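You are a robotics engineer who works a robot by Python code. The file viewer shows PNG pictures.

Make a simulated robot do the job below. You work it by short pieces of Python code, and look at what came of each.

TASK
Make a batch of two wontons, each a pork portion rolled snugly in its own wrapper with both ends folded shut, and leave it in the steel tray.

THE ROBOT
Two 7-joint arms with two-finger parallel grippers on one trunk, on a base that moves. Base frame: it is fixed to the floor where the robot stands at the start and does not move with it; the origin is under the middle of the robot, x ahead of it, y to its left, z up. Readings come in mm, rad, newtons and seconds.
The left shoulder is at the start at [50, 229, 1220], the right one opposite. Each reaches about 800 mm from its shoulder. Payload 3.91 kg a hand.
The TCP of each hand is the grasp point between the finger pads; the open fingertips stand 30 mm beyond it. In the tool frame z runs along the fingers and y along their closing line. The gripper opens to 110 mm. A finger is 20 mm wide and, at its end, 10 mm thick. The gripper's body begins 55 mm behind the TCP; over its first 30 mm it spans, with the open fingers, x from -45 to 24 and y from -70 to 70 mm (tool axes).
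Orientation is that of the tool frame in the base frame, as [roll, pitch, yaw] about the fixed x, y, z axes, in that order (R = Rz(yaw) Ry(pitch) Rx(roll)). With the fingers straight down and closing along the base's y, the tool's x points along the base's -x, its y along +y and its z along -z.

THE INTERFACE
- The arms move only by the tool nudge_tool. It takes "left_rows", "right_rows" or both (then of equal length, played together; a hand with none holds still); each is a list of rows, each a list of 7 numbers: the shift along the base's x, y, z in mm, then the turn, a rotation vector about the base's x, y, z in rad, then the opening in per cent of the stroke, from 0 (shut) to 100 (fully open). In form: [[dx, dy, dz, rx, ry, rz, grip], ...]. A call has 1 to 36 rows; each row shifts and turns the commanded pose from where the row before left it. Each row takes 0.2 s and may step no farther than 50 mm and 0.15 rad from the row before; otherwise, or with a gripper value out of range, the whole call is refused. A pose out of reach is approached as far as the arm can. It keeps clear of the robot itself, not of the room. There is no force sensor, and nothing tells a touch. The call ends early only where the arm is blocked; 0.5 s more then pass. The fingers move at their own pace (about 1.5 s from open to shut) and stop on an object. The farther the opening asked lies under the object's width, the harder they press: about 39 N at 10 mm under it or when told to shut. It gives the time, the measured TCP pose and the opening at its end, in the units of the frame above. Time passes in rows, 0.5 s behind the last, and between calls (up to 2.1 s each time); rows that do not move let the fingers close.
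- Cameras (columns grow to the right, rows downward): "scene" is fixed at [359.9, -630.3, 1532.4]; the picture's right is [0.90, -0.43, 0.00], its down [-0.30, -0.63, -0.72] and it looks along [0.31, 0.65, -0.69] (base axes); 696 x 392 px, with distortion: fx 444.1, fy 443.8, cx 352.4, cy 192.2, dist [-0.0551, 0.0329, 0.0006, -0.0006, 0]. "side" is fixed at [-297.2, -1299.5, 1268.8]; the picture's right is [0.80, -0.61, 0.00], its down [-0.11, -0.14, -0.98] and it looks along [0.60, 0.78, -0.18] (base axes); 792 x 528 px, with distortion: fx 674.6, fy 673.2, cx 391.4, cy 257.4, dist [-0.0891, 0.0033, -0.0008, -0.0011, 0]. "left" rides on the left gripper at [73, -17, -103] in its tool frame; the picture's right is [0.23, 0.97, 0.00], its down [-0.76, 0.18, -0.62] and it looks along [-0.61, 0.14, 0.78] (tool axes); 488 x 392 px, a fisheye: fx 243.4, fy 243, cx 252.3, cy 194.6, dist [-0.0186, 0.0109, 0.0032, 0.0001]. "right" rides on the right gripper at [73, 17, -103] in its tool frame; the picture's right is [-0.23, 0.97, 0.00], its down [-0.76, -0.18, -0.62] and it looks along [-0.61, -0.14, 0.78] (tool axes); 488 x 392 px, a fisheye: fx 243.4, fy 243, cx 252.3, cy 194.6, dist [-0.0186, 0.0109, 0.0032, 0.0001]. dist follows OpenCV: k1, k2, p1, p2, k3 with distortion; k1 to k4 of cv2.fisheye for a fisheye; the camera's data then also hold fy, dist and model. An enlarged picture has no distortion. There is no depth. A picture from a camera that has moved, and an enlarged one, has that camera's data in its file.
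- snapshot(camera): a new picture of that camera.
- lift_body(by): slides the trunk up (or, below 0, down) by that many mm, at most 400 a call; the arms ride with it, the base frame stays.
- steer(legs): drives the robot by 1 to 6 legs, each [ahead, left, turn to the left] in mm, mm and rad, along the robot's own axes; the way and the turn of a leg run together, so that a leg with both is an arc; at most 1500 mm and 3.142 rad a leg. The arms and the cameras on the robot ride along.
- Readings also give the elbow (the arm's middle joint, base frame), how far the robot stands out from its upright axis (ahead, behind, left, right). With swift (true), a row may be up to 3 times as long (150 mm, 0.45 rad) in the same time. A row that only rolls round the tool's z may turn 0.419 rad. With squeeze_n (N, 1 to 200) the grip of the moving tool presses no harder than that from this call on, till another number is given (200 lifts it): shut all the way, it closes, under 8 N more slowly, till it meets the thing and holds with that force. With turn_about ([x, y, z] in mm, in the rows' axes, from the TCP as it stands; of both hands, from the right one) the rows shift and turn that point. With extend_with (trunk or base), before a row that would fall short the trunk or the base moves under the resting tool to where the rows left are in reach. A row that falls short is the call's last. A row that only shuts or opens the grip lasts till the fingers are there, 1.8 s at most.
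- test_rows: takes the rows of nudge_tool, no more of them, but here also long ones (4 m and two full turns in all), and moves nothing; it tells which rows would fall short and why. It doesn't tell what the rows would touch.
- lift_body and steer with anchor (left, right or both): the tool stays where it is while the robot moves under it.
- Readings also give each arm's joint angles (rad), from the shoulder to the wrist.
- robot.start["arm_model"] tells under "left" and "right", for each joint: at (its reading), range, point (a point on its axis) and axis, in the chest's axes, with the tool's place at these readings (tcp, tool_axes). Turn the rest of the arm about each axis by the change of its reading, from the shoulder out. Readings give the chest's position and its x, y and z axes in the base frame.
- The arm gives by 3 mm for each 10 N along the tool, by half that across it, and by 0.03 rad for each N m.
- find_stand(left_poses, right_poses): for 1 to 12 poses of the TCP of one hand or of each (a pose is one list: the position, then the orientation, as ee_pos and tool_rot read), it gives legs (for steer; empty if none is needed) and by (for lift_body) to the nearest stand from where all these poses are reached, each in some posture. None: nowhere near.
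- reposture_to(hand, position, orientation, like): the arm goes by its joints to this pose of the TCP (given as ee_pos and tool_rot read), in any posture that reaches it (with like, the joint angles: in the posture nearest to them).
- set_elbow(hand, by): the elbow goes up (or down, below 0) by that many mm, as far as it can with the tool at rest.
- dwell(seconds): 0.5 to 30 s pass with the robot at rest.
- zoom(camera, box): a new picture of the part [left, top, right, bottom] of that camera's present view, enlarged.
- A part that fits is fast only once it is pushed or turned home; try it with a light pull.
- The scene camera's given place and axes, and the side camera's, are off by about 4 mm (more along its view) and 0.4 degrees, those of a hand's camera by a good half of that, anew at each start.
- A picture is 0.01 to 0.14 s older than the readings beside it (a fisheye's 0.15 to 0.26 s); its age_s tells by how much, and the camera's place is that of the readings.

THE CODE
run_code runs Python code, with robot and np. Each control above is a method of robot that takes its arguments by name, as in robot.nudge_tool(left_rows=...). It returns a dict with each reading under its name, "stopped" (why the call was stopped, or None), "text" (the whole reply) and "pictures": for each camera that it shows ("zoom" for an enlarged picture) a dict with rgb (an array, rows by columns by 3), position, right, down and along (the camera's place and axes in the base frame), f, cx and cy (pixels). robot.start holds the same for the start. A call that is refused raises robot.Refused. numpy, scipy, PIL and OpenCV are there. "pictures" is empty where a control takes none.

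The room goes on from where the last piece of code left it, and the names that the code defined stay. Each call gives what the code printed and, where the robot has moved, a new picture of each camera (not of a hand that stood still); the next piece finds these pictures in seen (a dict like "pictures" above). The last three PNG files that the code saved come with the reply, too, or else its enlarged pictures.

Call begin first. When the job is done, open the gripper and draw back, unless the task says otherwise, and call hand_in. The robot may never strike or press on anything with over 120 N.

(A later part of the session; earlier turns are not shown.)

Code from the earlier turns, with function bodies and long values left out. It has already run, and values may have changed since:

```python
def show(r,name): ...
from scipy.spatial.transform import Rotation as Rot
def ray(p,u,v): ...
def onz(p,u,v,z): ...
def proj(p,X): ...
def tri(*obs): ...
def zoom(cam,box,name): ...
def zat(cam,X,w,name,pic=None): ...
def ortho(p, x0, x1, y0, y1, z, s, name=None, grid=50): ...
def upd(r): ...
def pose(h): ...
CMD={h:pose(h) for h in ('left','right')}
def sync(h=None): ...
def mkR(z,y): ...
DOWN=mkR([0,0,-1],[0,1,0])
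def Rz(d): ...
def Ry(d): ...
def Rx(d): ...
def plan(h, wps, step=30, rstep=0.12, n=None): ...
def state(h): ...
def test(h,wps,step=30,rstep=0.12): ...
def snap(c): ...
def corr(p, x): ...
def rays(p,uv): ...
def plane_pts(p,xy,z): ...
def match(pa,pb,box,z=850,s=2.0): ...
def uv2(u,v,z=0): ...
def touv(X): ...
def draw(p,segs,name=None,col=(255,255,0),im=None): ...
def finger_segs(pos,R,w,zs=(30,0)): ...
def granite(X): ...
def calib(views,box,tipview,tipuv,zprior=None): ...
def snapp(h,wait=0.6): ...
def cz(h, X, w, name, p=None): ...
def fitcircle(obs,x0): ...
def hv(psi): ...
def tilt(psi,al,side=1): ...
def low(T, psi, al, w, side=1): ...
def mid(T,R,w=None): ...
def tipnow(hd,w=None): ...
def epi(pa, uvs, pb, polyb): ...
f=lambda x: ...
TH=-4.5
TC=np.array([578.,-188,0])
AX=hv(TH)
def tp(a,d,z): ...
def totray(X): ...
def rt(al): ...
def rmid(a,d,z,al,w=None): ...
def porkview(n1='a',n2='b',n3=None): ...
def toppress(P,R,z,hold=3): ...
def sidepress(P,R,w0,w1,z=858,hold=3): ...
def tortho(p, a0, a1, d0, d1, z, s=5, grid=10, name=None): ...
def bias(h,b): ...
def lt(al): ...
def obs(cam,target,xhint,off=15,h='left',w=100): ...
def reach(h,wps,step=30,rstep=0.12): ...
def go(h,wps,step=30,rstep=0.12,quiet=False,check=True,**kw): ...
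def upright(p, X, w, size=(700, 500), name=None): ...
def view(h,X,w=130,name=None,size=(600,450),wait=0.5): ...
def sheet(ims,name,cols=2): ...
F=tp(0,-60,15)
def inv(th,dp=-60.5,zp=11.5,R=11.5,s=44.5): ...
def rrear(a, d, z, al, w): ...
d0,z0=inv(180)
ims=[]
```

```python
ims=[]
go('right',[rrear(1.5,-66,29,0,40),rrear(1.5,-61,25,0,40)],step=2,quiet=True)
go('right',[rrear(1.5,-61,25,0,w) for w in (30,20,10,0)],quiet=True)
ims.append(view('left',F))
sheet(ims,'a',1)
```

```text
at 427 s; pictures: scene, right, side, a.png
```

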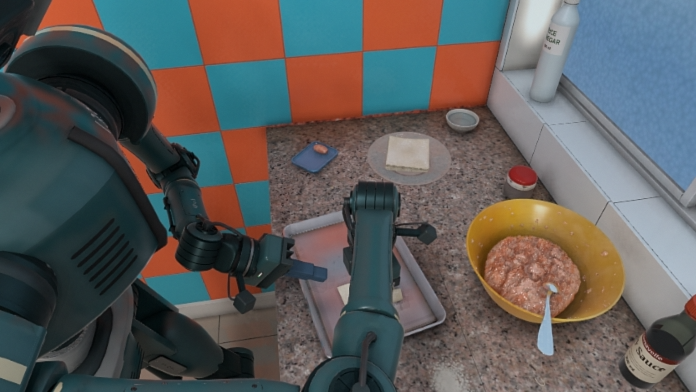

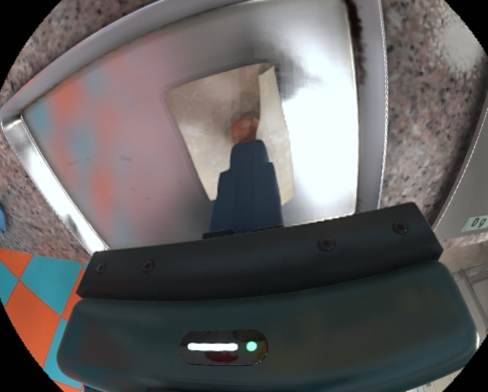

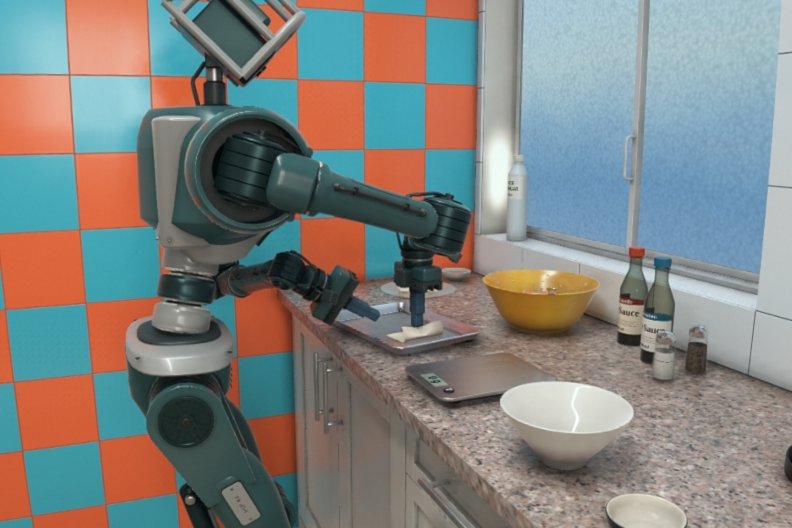

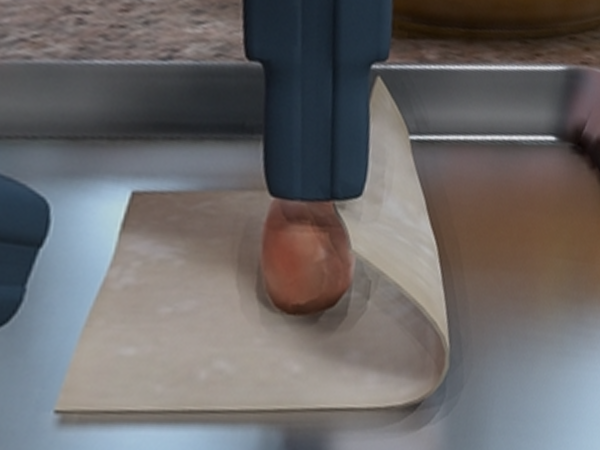

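```python
go('right',[rmid(1.5,-68,30,0,0),rmid(1.5,-75,55,0,0)],step=3,quiet=True)
upd(robot.dwell(seconds=1.5))
q=view('left',F,150,size=(700,450)); q2=view('right',F,170,size=(700,450)); sheet([q,q2],'a')
def ona(p,u,v,a):
    o,d=ray(p,u,v); t=(a-(o-TC)@AX)/(d@AX); return totray(o+t*d)
```

```text
at 433 s; pictures: scene, right, side, a.png
```

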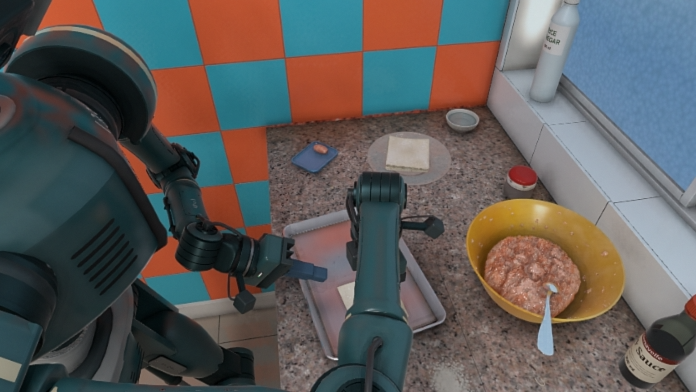

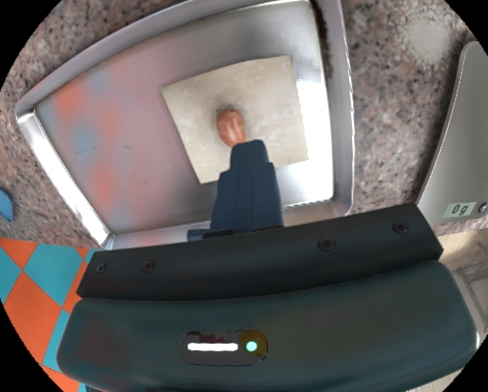

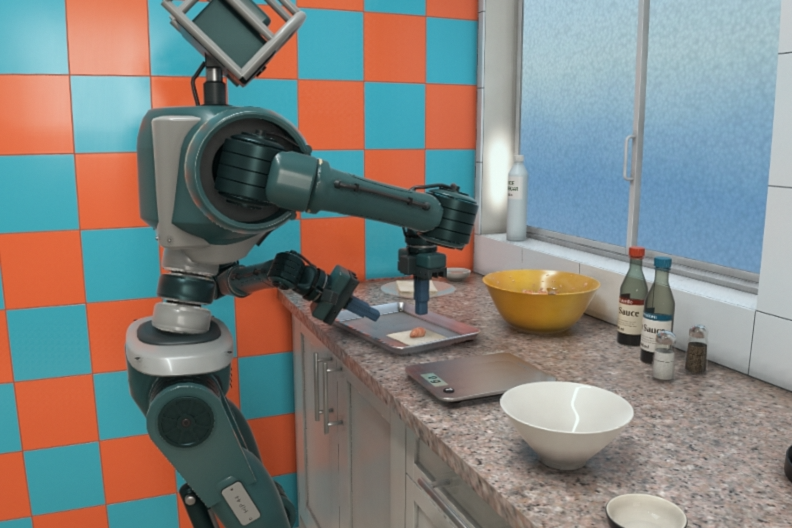

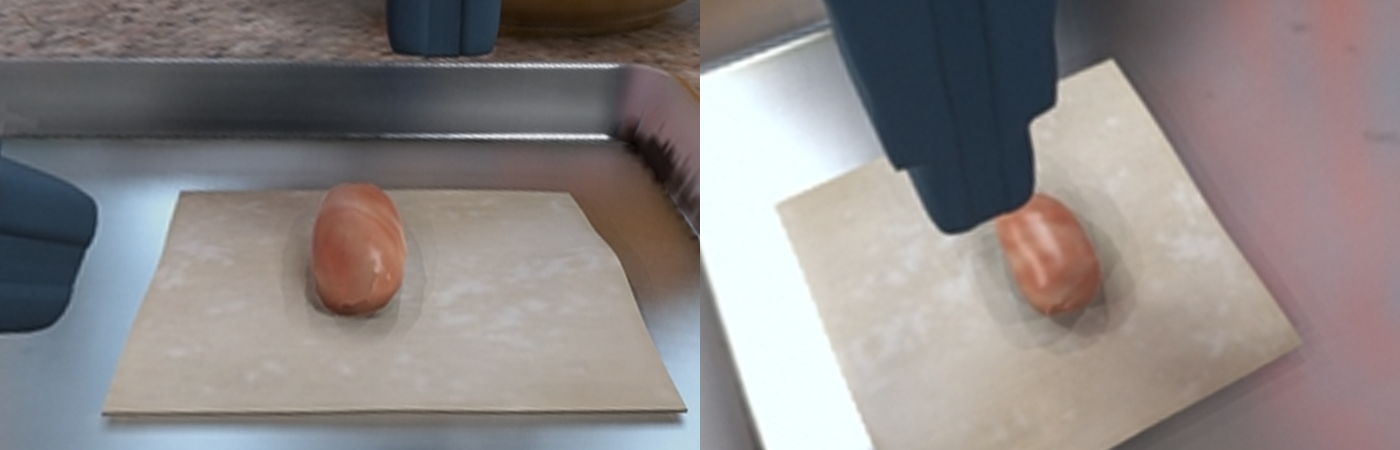

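```python
print([totray(onz(q,*uv,853)) for uv in [(686,410),(570,193),(103,413),(180,192)]])
E=epi(q,[(600,228),(612,247),(622,268),(630,290),(640,320)],q2,[(777,207),(790,243),(803,280),(820,322),(845,380),(872,448)]) if False else None
q2b=dict(q2)
E=epi(q,[(600,228),(612,247),(622,268),(630,290),(640,320)],q2b,[(x-700,y) for x,y in [(777,207),(790,243),(803,280),(820,322),(845,380),(872,448)]])
print([totray(e) for e in E])
go('right',[rrear(4,-119,30,15,20)],step=10,quiet=True); go('right',[(None,None,20)],quiet=True)
go('right',[rrear(4,-119,3.6,15,20)],step=4); print(totray(tipnow('right')[1]))
F2=tp(0,-90,12)
ims=[view('left',F2,110)]
go('right',[rrear(4,-111,3.4,15,20)],step=2); print(totray(tipnow('right')[1]))
ims.append(view('left',F2,110)); sheet(ims,'a')
```

```text
[array([ -46.507, -120.389,    1.   ]), array([  49.466, -117.503,    1.   ]), array([-48.515, -16.693,   1.   ]), array([ 49.014, -14.528,   1.   ])]
(600, 228) (array([ 588.107, -307.815,  857.21 ]), [0.0, 0.0])
(612, 247) (array([ 576.602, -307.066,  858.028]), [0.0, 0.0])
(622, 268) (array([ 568.446, -306.886,  857.02 ]), [0.0, 0.0])
(630, 290) (array([ 562.054, -306.843,  855.112]), [0.0, 0.0])
(640, 320) (array([ 554.026, -306.69 ,  852.504]), [0.0, 0.0])
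[array([  19.477, -118.653,    5.21 ]), array([   7.948, -118.809,    6.028]), array([  -0.196, -119.269,    5.02 ]), array([  -6.572, -119.728,    3.112]), array([ -14.588, -120.205,    0.504])]
right pos [ 572.4 -304.7  885.6] err [-0.4    0.358 -1.566] rerr [-0.007 -0.006 -0.004] w 20.1 q [ 1.16  0.34 -1.49  1.53 -1.82  1.28  0.96] elb [367.0, -575.9, 1100.3]
[   3.785 -118.92     2.035]
right pos [ 572.3 -297.3  885.5] err [-1.127 -0.217 -1.466] rerr [-0.007 -0.006 -0.004] w 20.1 q [ 1.16  0.32 -1.5   1.52 -1.82  1.28  0.97] elb [368.6, -568.6, 1101.2]
[   3.105 -111.55     1.935]
at 438 s; pictures: scene, right, side, a.png
```

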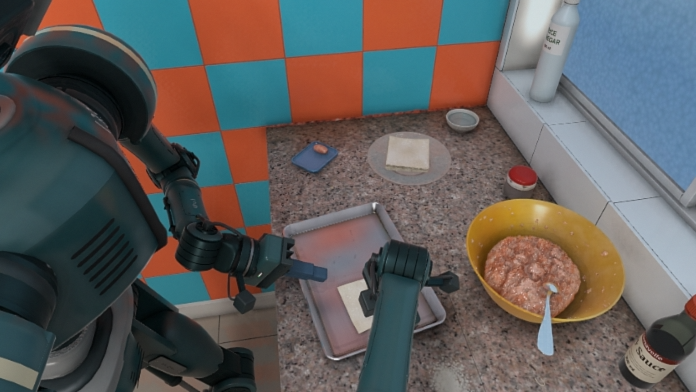

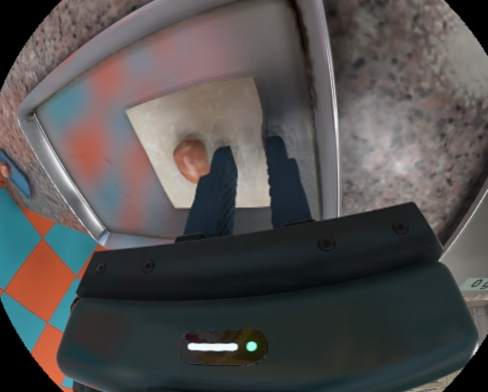

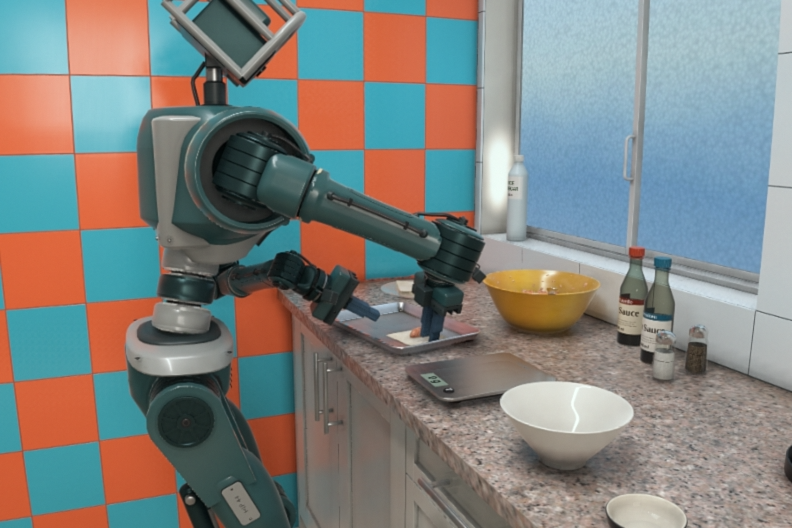

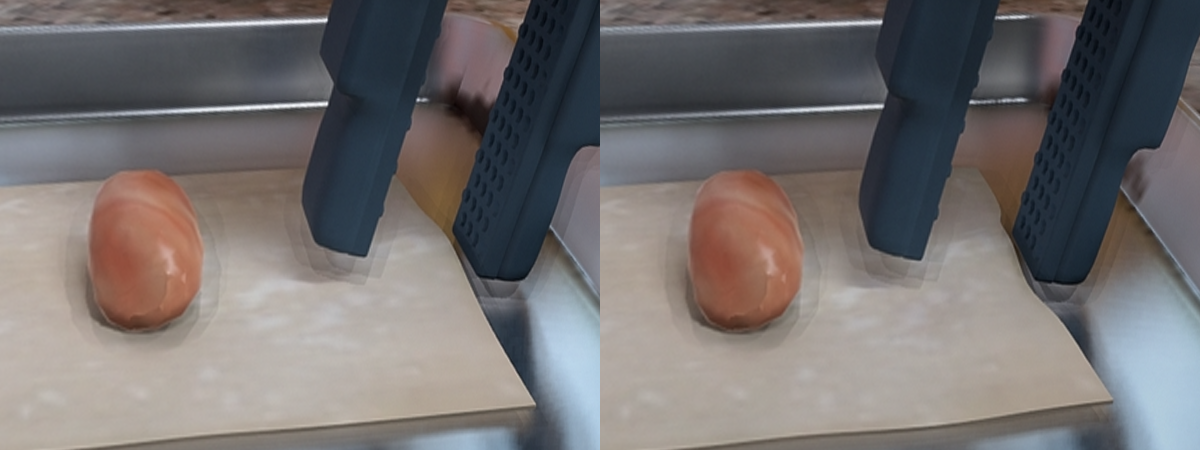

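```python
go('right',[rrear(4,-111,8,15,20)],step=2,quiet=True)
ims=[view('left',F2,110)]
go('right',[rrear(4,-123,8,15,20)],step=3,quiet=True)
q=view('left',F2,110); ims.append(q); sheet(ims,'a')
q2=view('right',tp(4,-112,3),110,'b')
```

```text
at 442 s; pictures: scene, right, side, a.png, b.png
```

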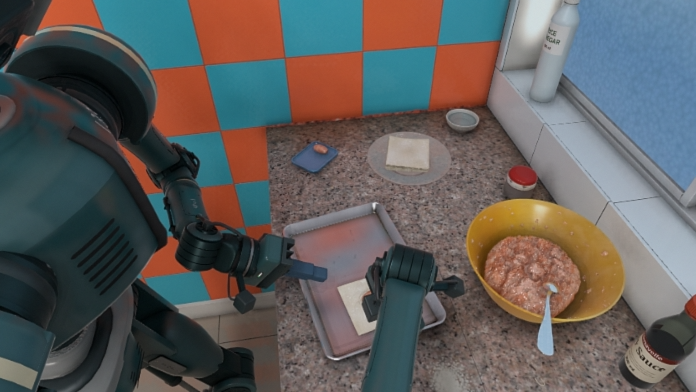

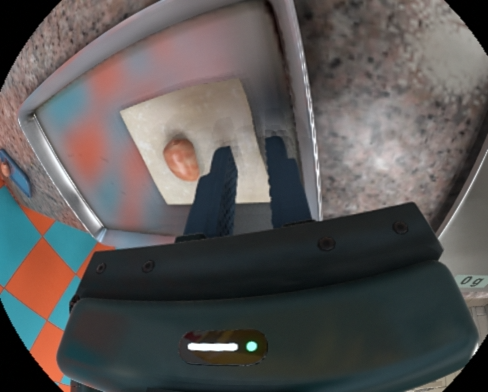

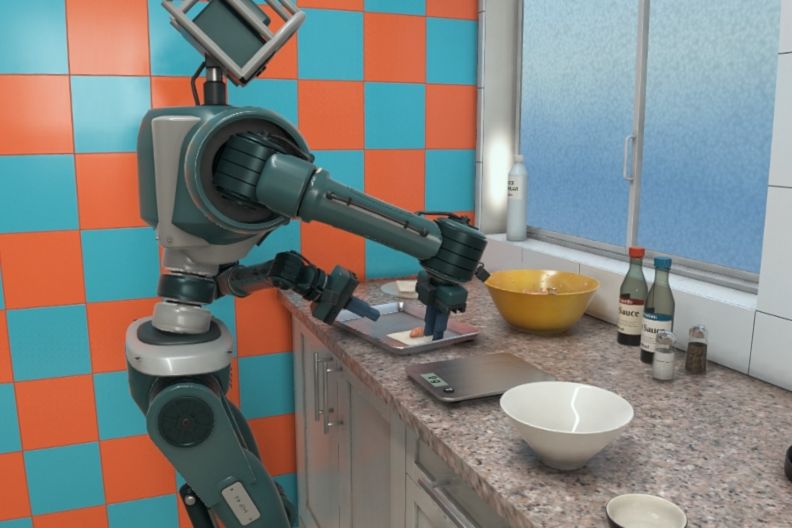

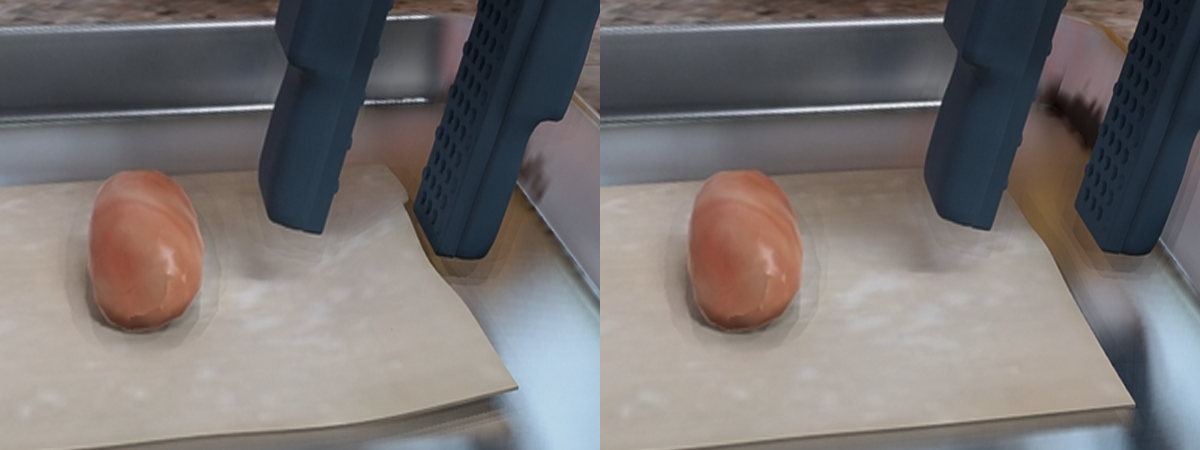

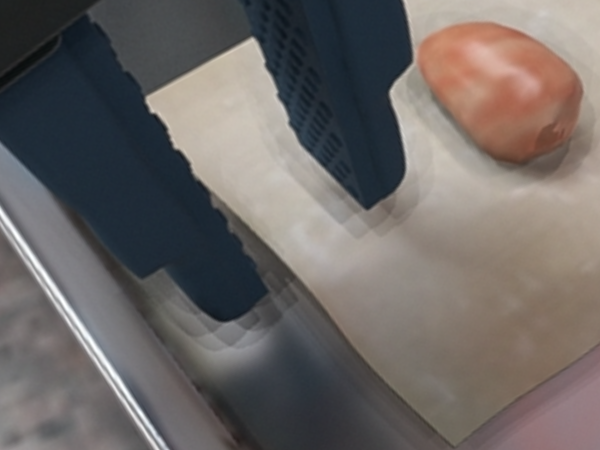

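```python
go('right',[rrear(6,-123,3.9,15,20),rrear(6,-119,3.9,15,20)],step=2,quiet=True); print(totray(tipnow('right')[1]))
ims=[view('left',F2,110)]
go('right',[rrear(6,-117.5,9,20,24),rrear(6,-114.5,14,28,28)],step=1.5,rstep=0.05,quiet=True)
ims.append(view('left',F2,110))
go('right',[rrear(6,-109,18,35,32),rrear(6,-102,21,38,32)],step=1.5,rstep=0.05,quiet=True)
ims.append(view('left',F2,110)); sheet(ims,'a')
```

```text
[   5.773 -119.967    3.235]
at 449 s; pictures: scene, right, side, a.png
```

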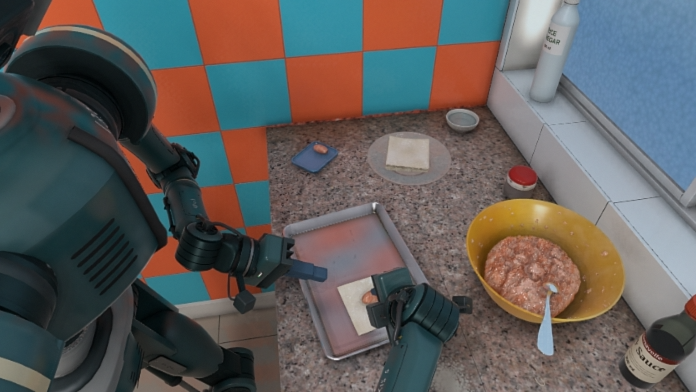

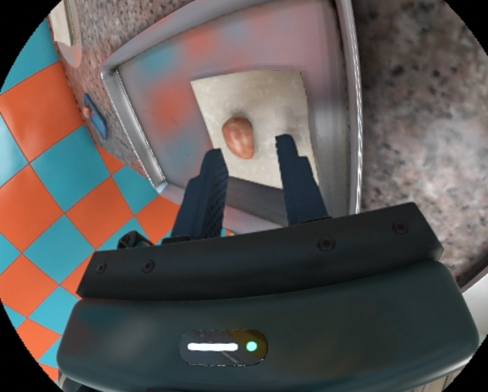

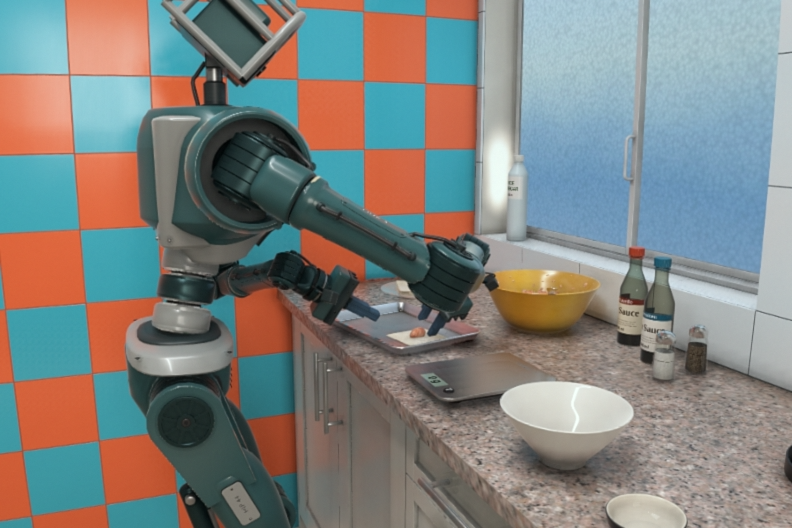

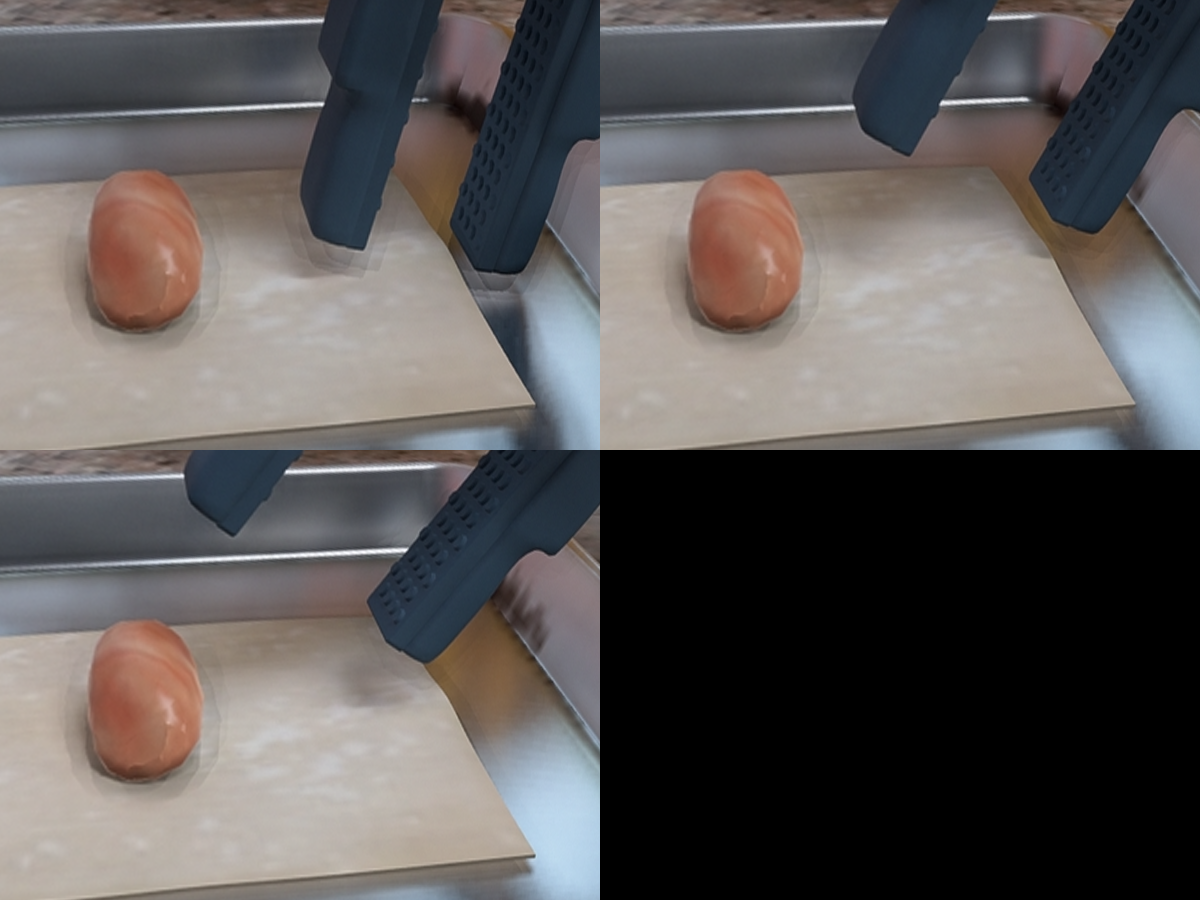

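```python
go('right',[rrear(6,-110,34,20,78),rrear(6,-122.5,28,5,78)],step=6,quiet=True)
go('right',[rrear(6,-122.5,1.6,5,78)],step=4,quiet=True); print(totray(tipnow('right')[1]))
ims=[view('left',F2,110)]
go('right',[rrear(6,-115.5,1.6,5,78)],step=1.5,quiet=True); print(totray(tipnow('right')[1]))
ims.append(view('left',F2,110))
go('right',[rrear(6,-115,7,8,78)],step=1.5,quiet=True); print(totray(tipnow('right')[1]))
ims.append(view('left',F2,110))
go('right',[rrear(6,-113.5,13,18,78)],step=1.5,rstep=0.04,quiet=True); print(totray(tipnow('right')[1]))
ims.append(view('left',F2,110)); sheet(ims,'a')
```

```text
[   5.508 -123.731    0.7  ]
[   5.018 -115.907    1.472]
[   6.115 -116.055    7.942]
[   6.463 -115.306   14.976]
at 459 s; pictures: scene, right, side, a.png
```

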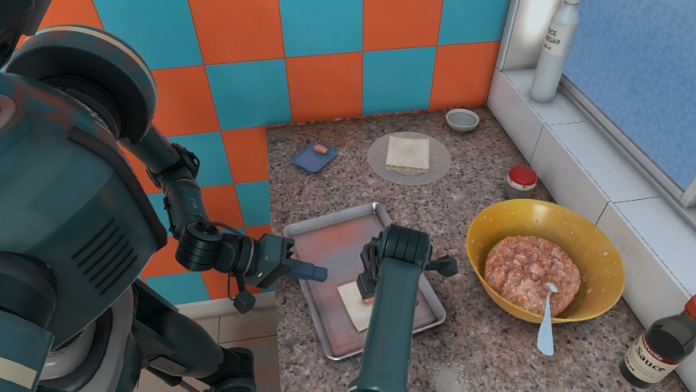

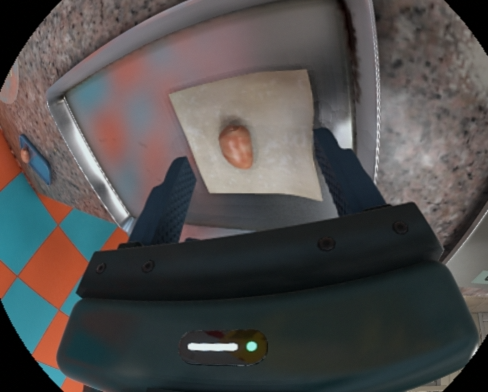

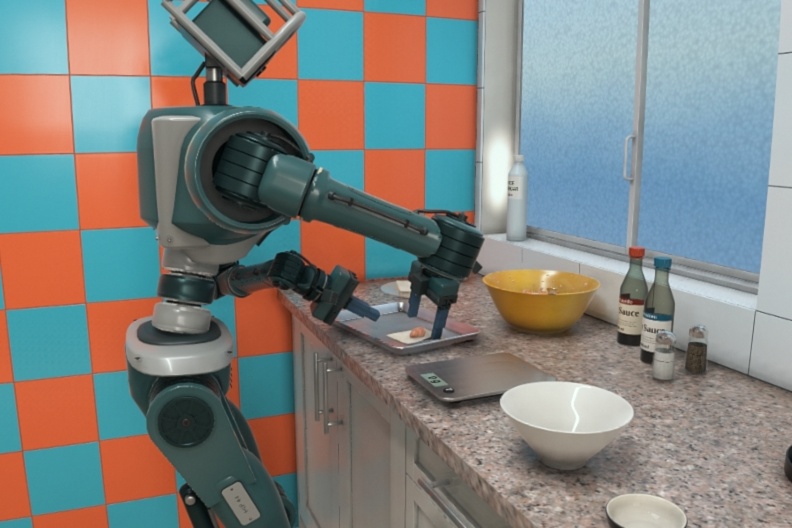

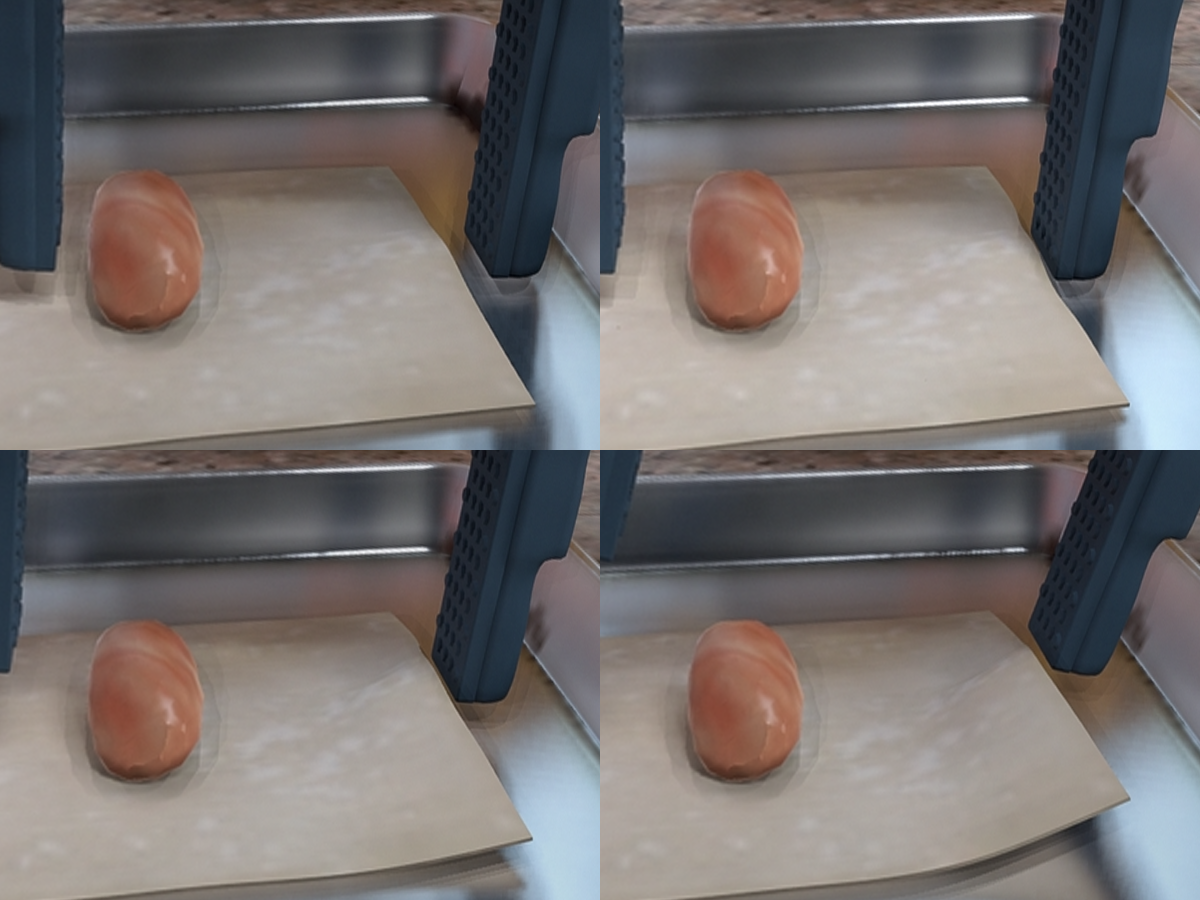

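```python
ims=[]
go('right',[rrear(6,-108,17.5,22,78),rrear(6,-100,22,22,70)],step=1.5,rstep=0.04,quiet=True)
ims.append(view('left',F2,110))
go('right',[rrear(6,-92,25,18,60),rrear(6,-84,26.5,12,50)],step=1.5,rstep=0.04,quiet=True)
ims.append(view('left',F2,110)); ims.append(view('right',tp(6,-80,22),110)); sheet(ims,'a')
```

```text
at 465 s; pictures: scene, right, side, a.png
```

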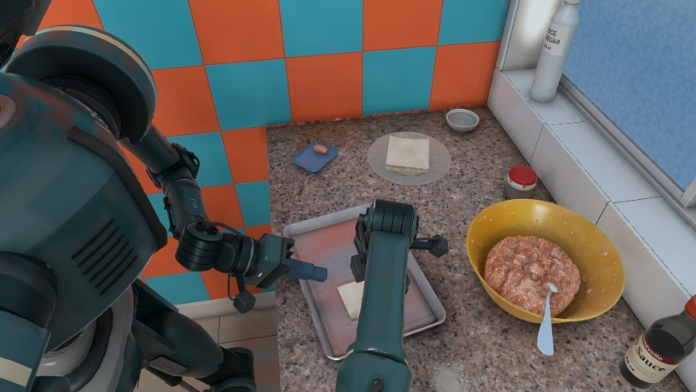

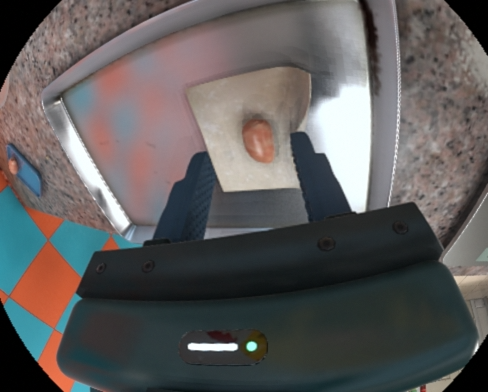

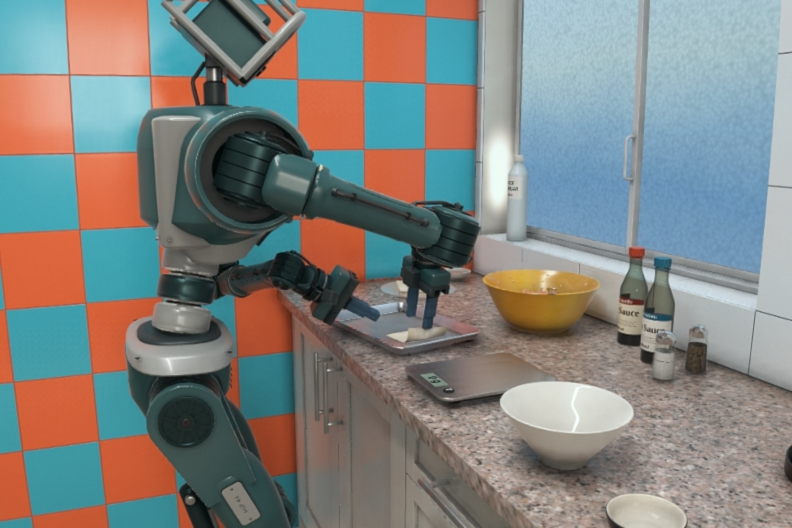

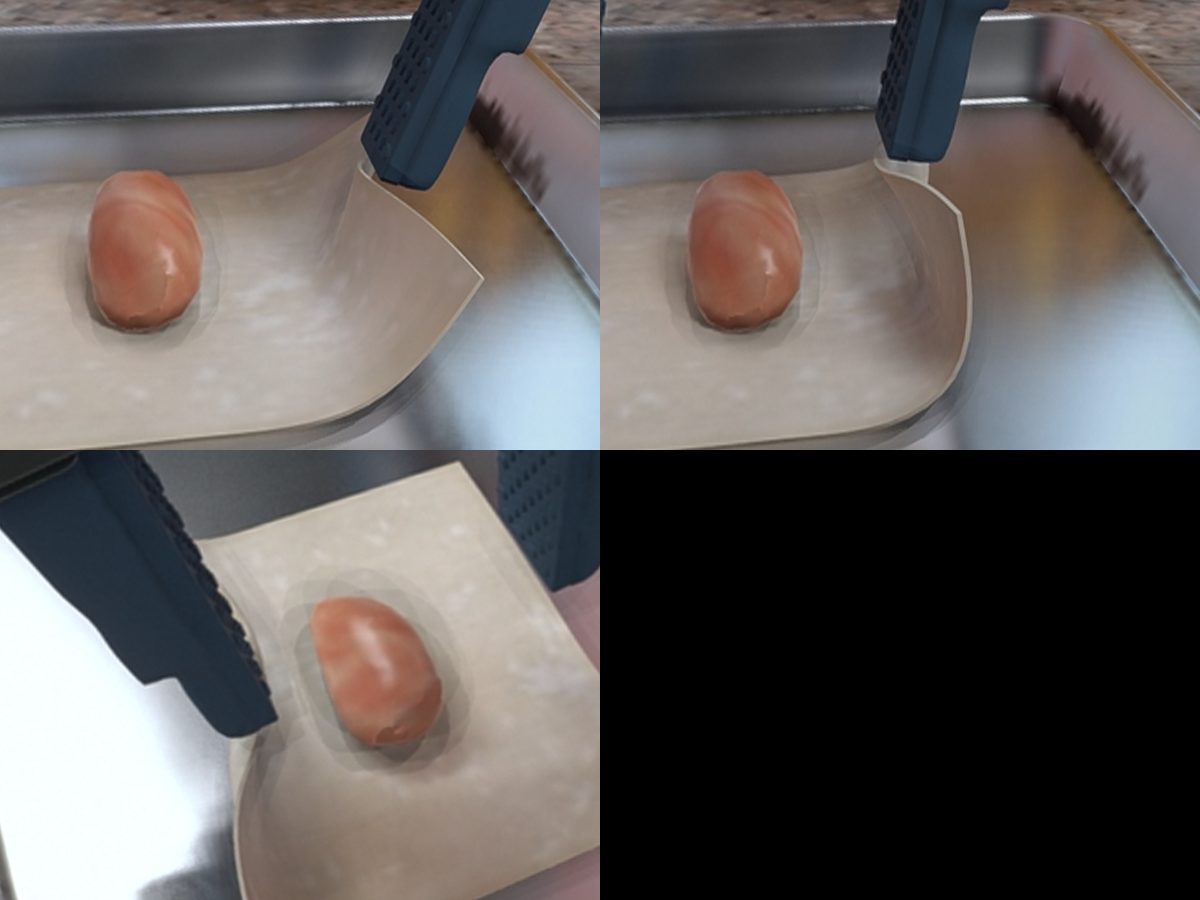

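```python
ims=[]
go('right',[rrear(6,-75,27,8,40),rrear(6,-66,26.5,4,40)],step=1.5,rstep=0.04,quiet=True)
ims.append(view('left',F,110))
go('right',[rrear(5,-57,24.5,0,40),rrear(4,-51,22,0,40)],step=1.5,rstep=0.04,quiet=True)
ims.append(view('left',F,110)); ims.append(view('right',tp(6,-60,22),110)); sheet(ims,'a')
```

```text
at 472 s; pictures: scene, right, side, a.png
```

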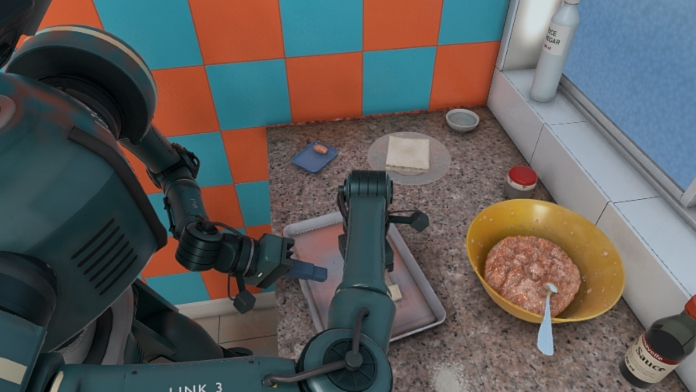

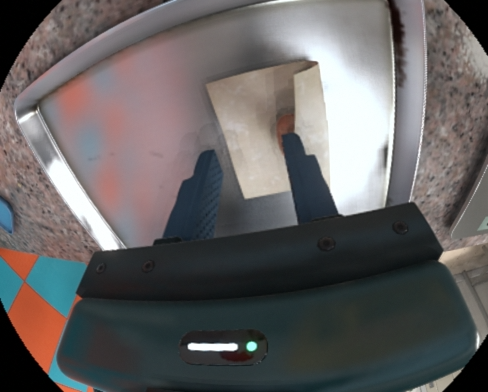

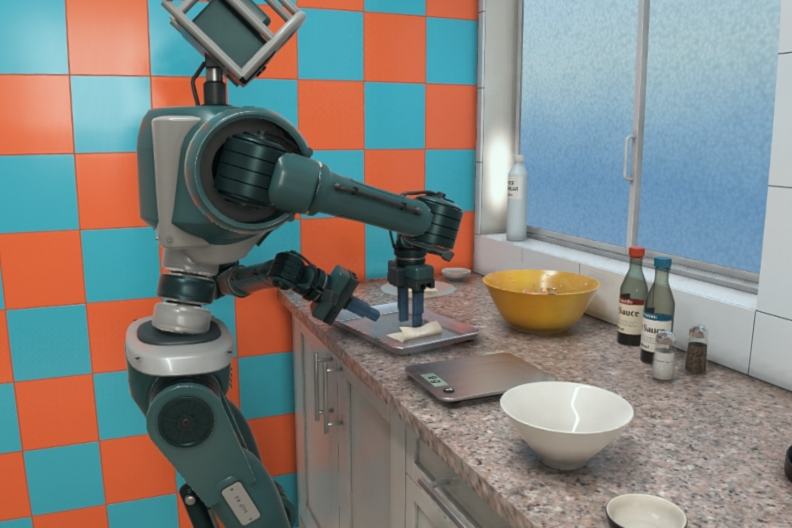

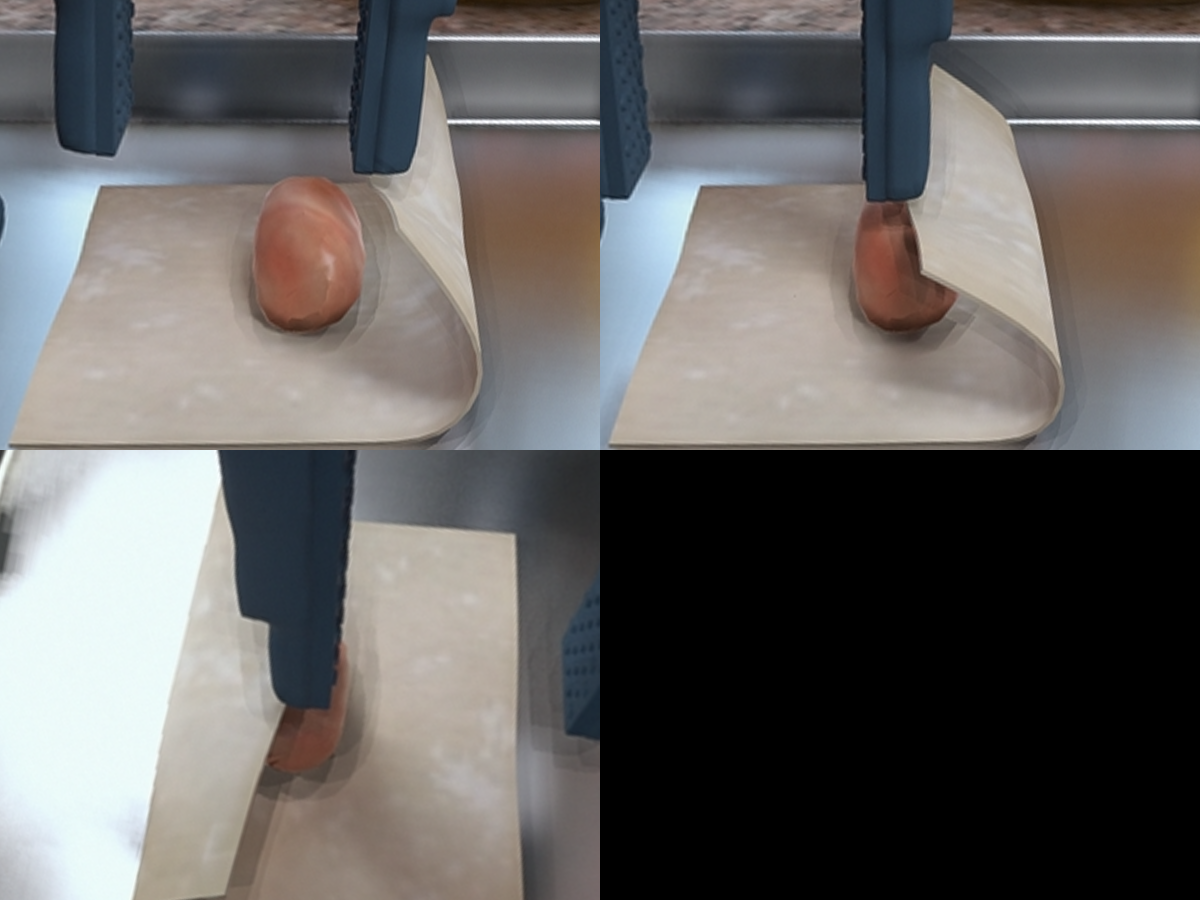

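```python
ims=[]
go('right',[rrear(4,-56,21,0,40)],step=1.5,quiet=True)
ims.append(view('left',F,110))
go('right',[rrear(4,-58,19.5,0,40)],step=1.5,quiet=True)
ims.append(view('left',F,110)); ims.append(view('right',tp(6,-60,22),110)); sheet(ims,'a')
```

```text
at 476 s; pictures: scene, right, side, a.png
```

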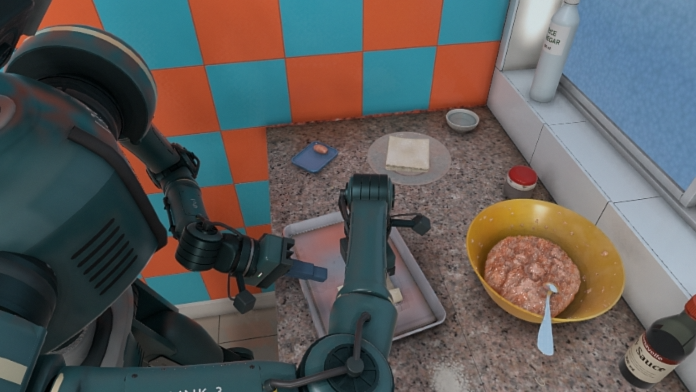

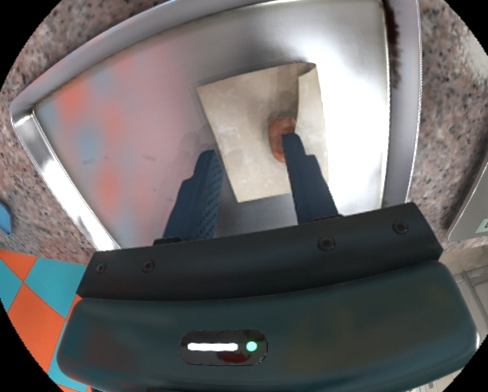

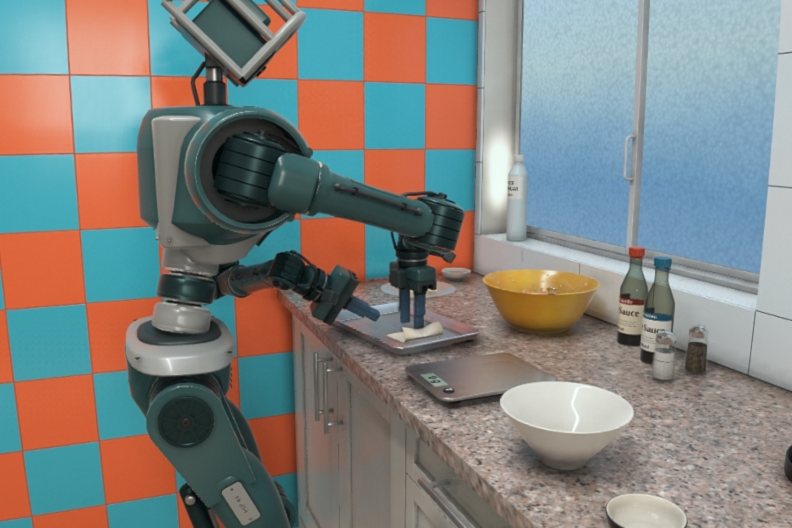

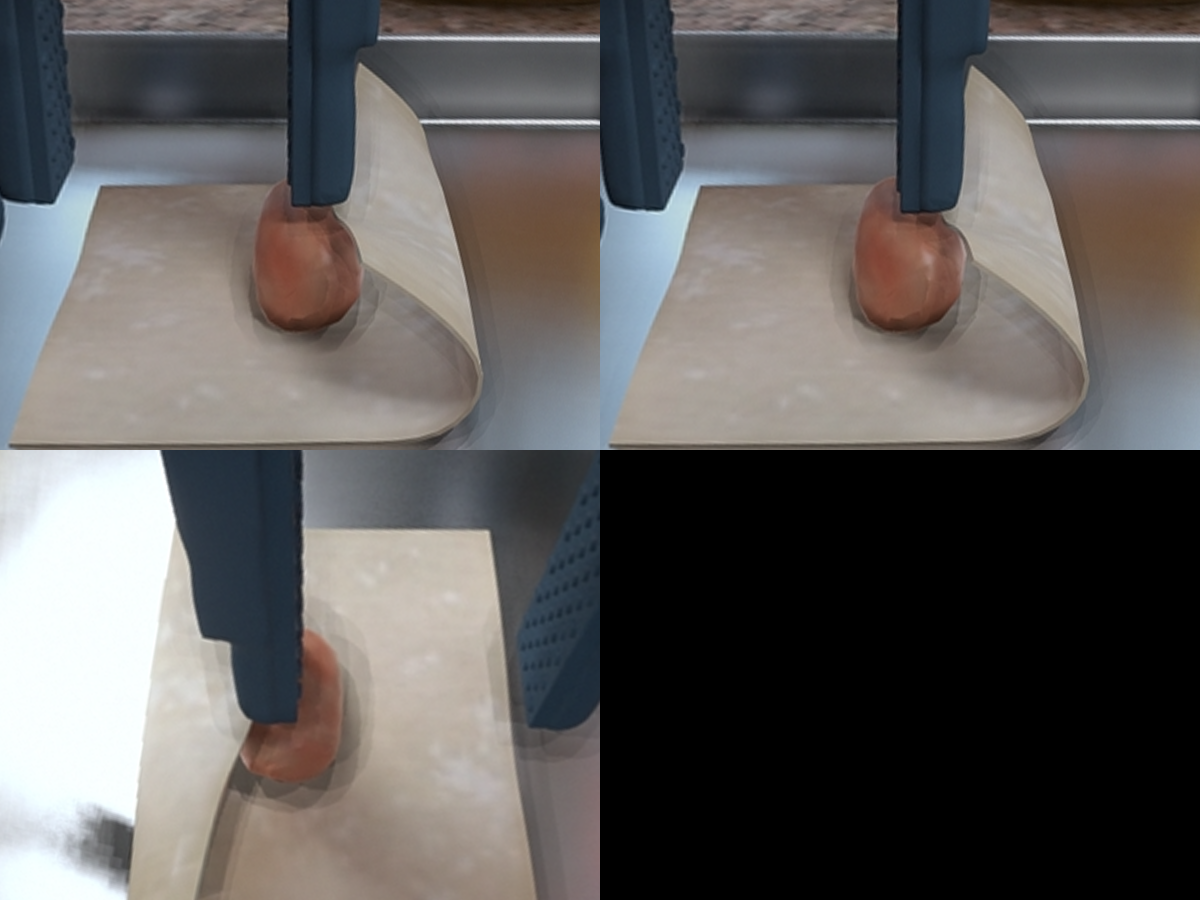

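```python
def lp(pitch,al=0,yaw=0): return Rz(TH+yaw)*Rx(-al)*Ry(-pitch)*DOWN
def lmid(a,d,z,R,w=0): return mid(tp(a,d,z),R,w)
wp=[lmid(-70,-40,62,None or Rot.from_rotvec((lp(40)*CMD['left'][1].inv()).as_rotvec()*0.5)*CMD['left'][1]),lmid(-55,-90,55,lp(40)),lmid(-36,-92,42,lp(40))]
print(reach('left',wp+[lmid(-33,-84,9,lp(40))],10,0.08))
go('left',wp,10,0.08)
F3=tp(-35,-75,15)
sheet([view('left',F3,110),view('right',F3,140)],'a')
```

```text
(True, 'every row is in reach')
left pos [ 516.4 -275.   917.3] err [0.731 0.379 0.319] rerr [0.001 0.003 0.001] w 0.0 q [ 0.55  0.19 -1.23  2.03 -0.11 -1.93  1.36] elb [427.8, 13.8, 961.2]
at 481 s; pictures: scene, left, side, a.png
```

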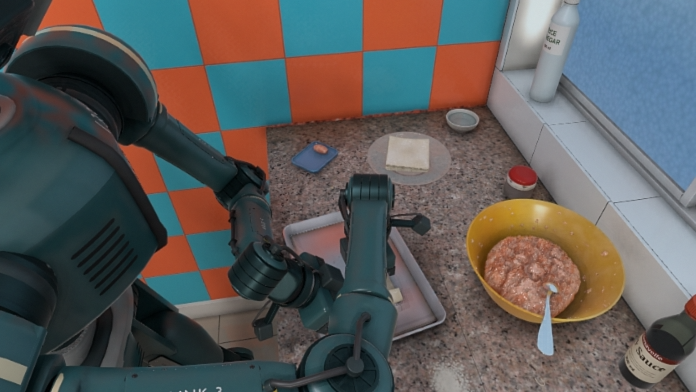

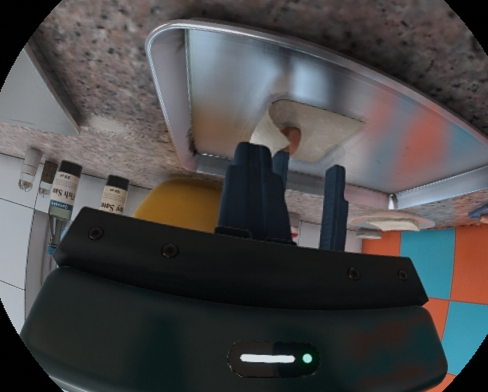

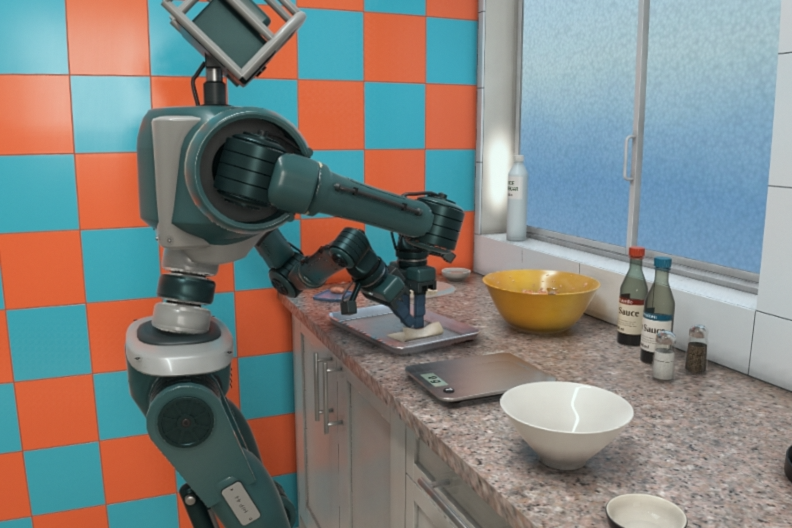

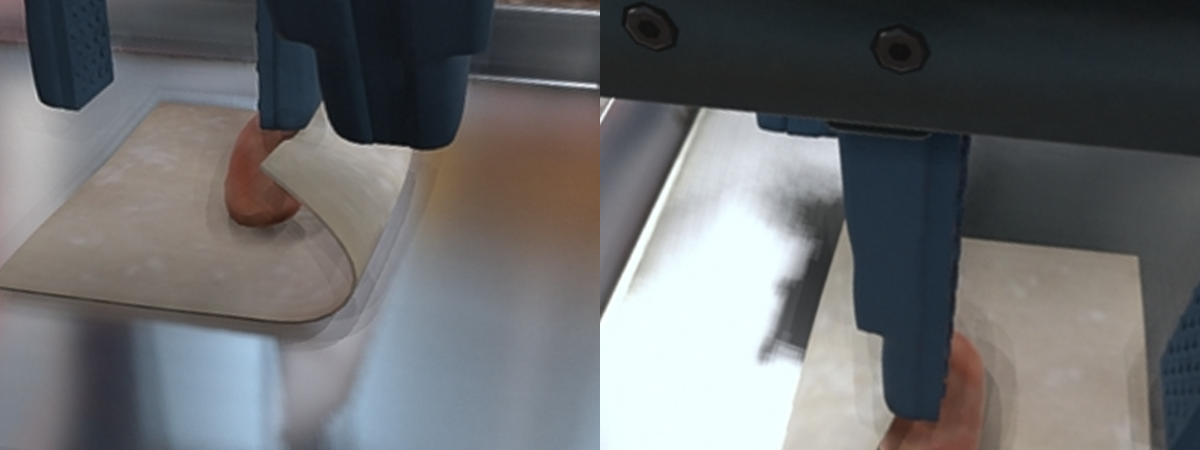

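```python
r=upd(robot.set_elbow(hand='left',by=50)); print(r['left_elbow'],r['left_joint angles'])
ims=[]
go('left',[lmid(-34,-90,30,lp(40)),lmid(-33,-83,19,lp(40))],2,quiet=True)
ims.append(view('left',F3,110))
go('left',[lmid(-33,-82,13,lp(40))],2)
ims.append(view('left',F3,110))
sheet(ims,'a')
```

```text
[490.1, 16.4, 1013.9] [0.831, 0.253, -1.477, 2.028, 0.164, -1.92, 1.674]
left pos [ 520.  -266.2  888.3] err [ 0.556 -0.555  0.319] rerr [0.001 0.001 0.003] w 0.0 q [ 0.79  0.3  -1.51  2.    0.12 -1.84  1.68] elb [484.8, 31.0, 1007.2]
at 487 s; pictures: scene, left, side, a.png
```

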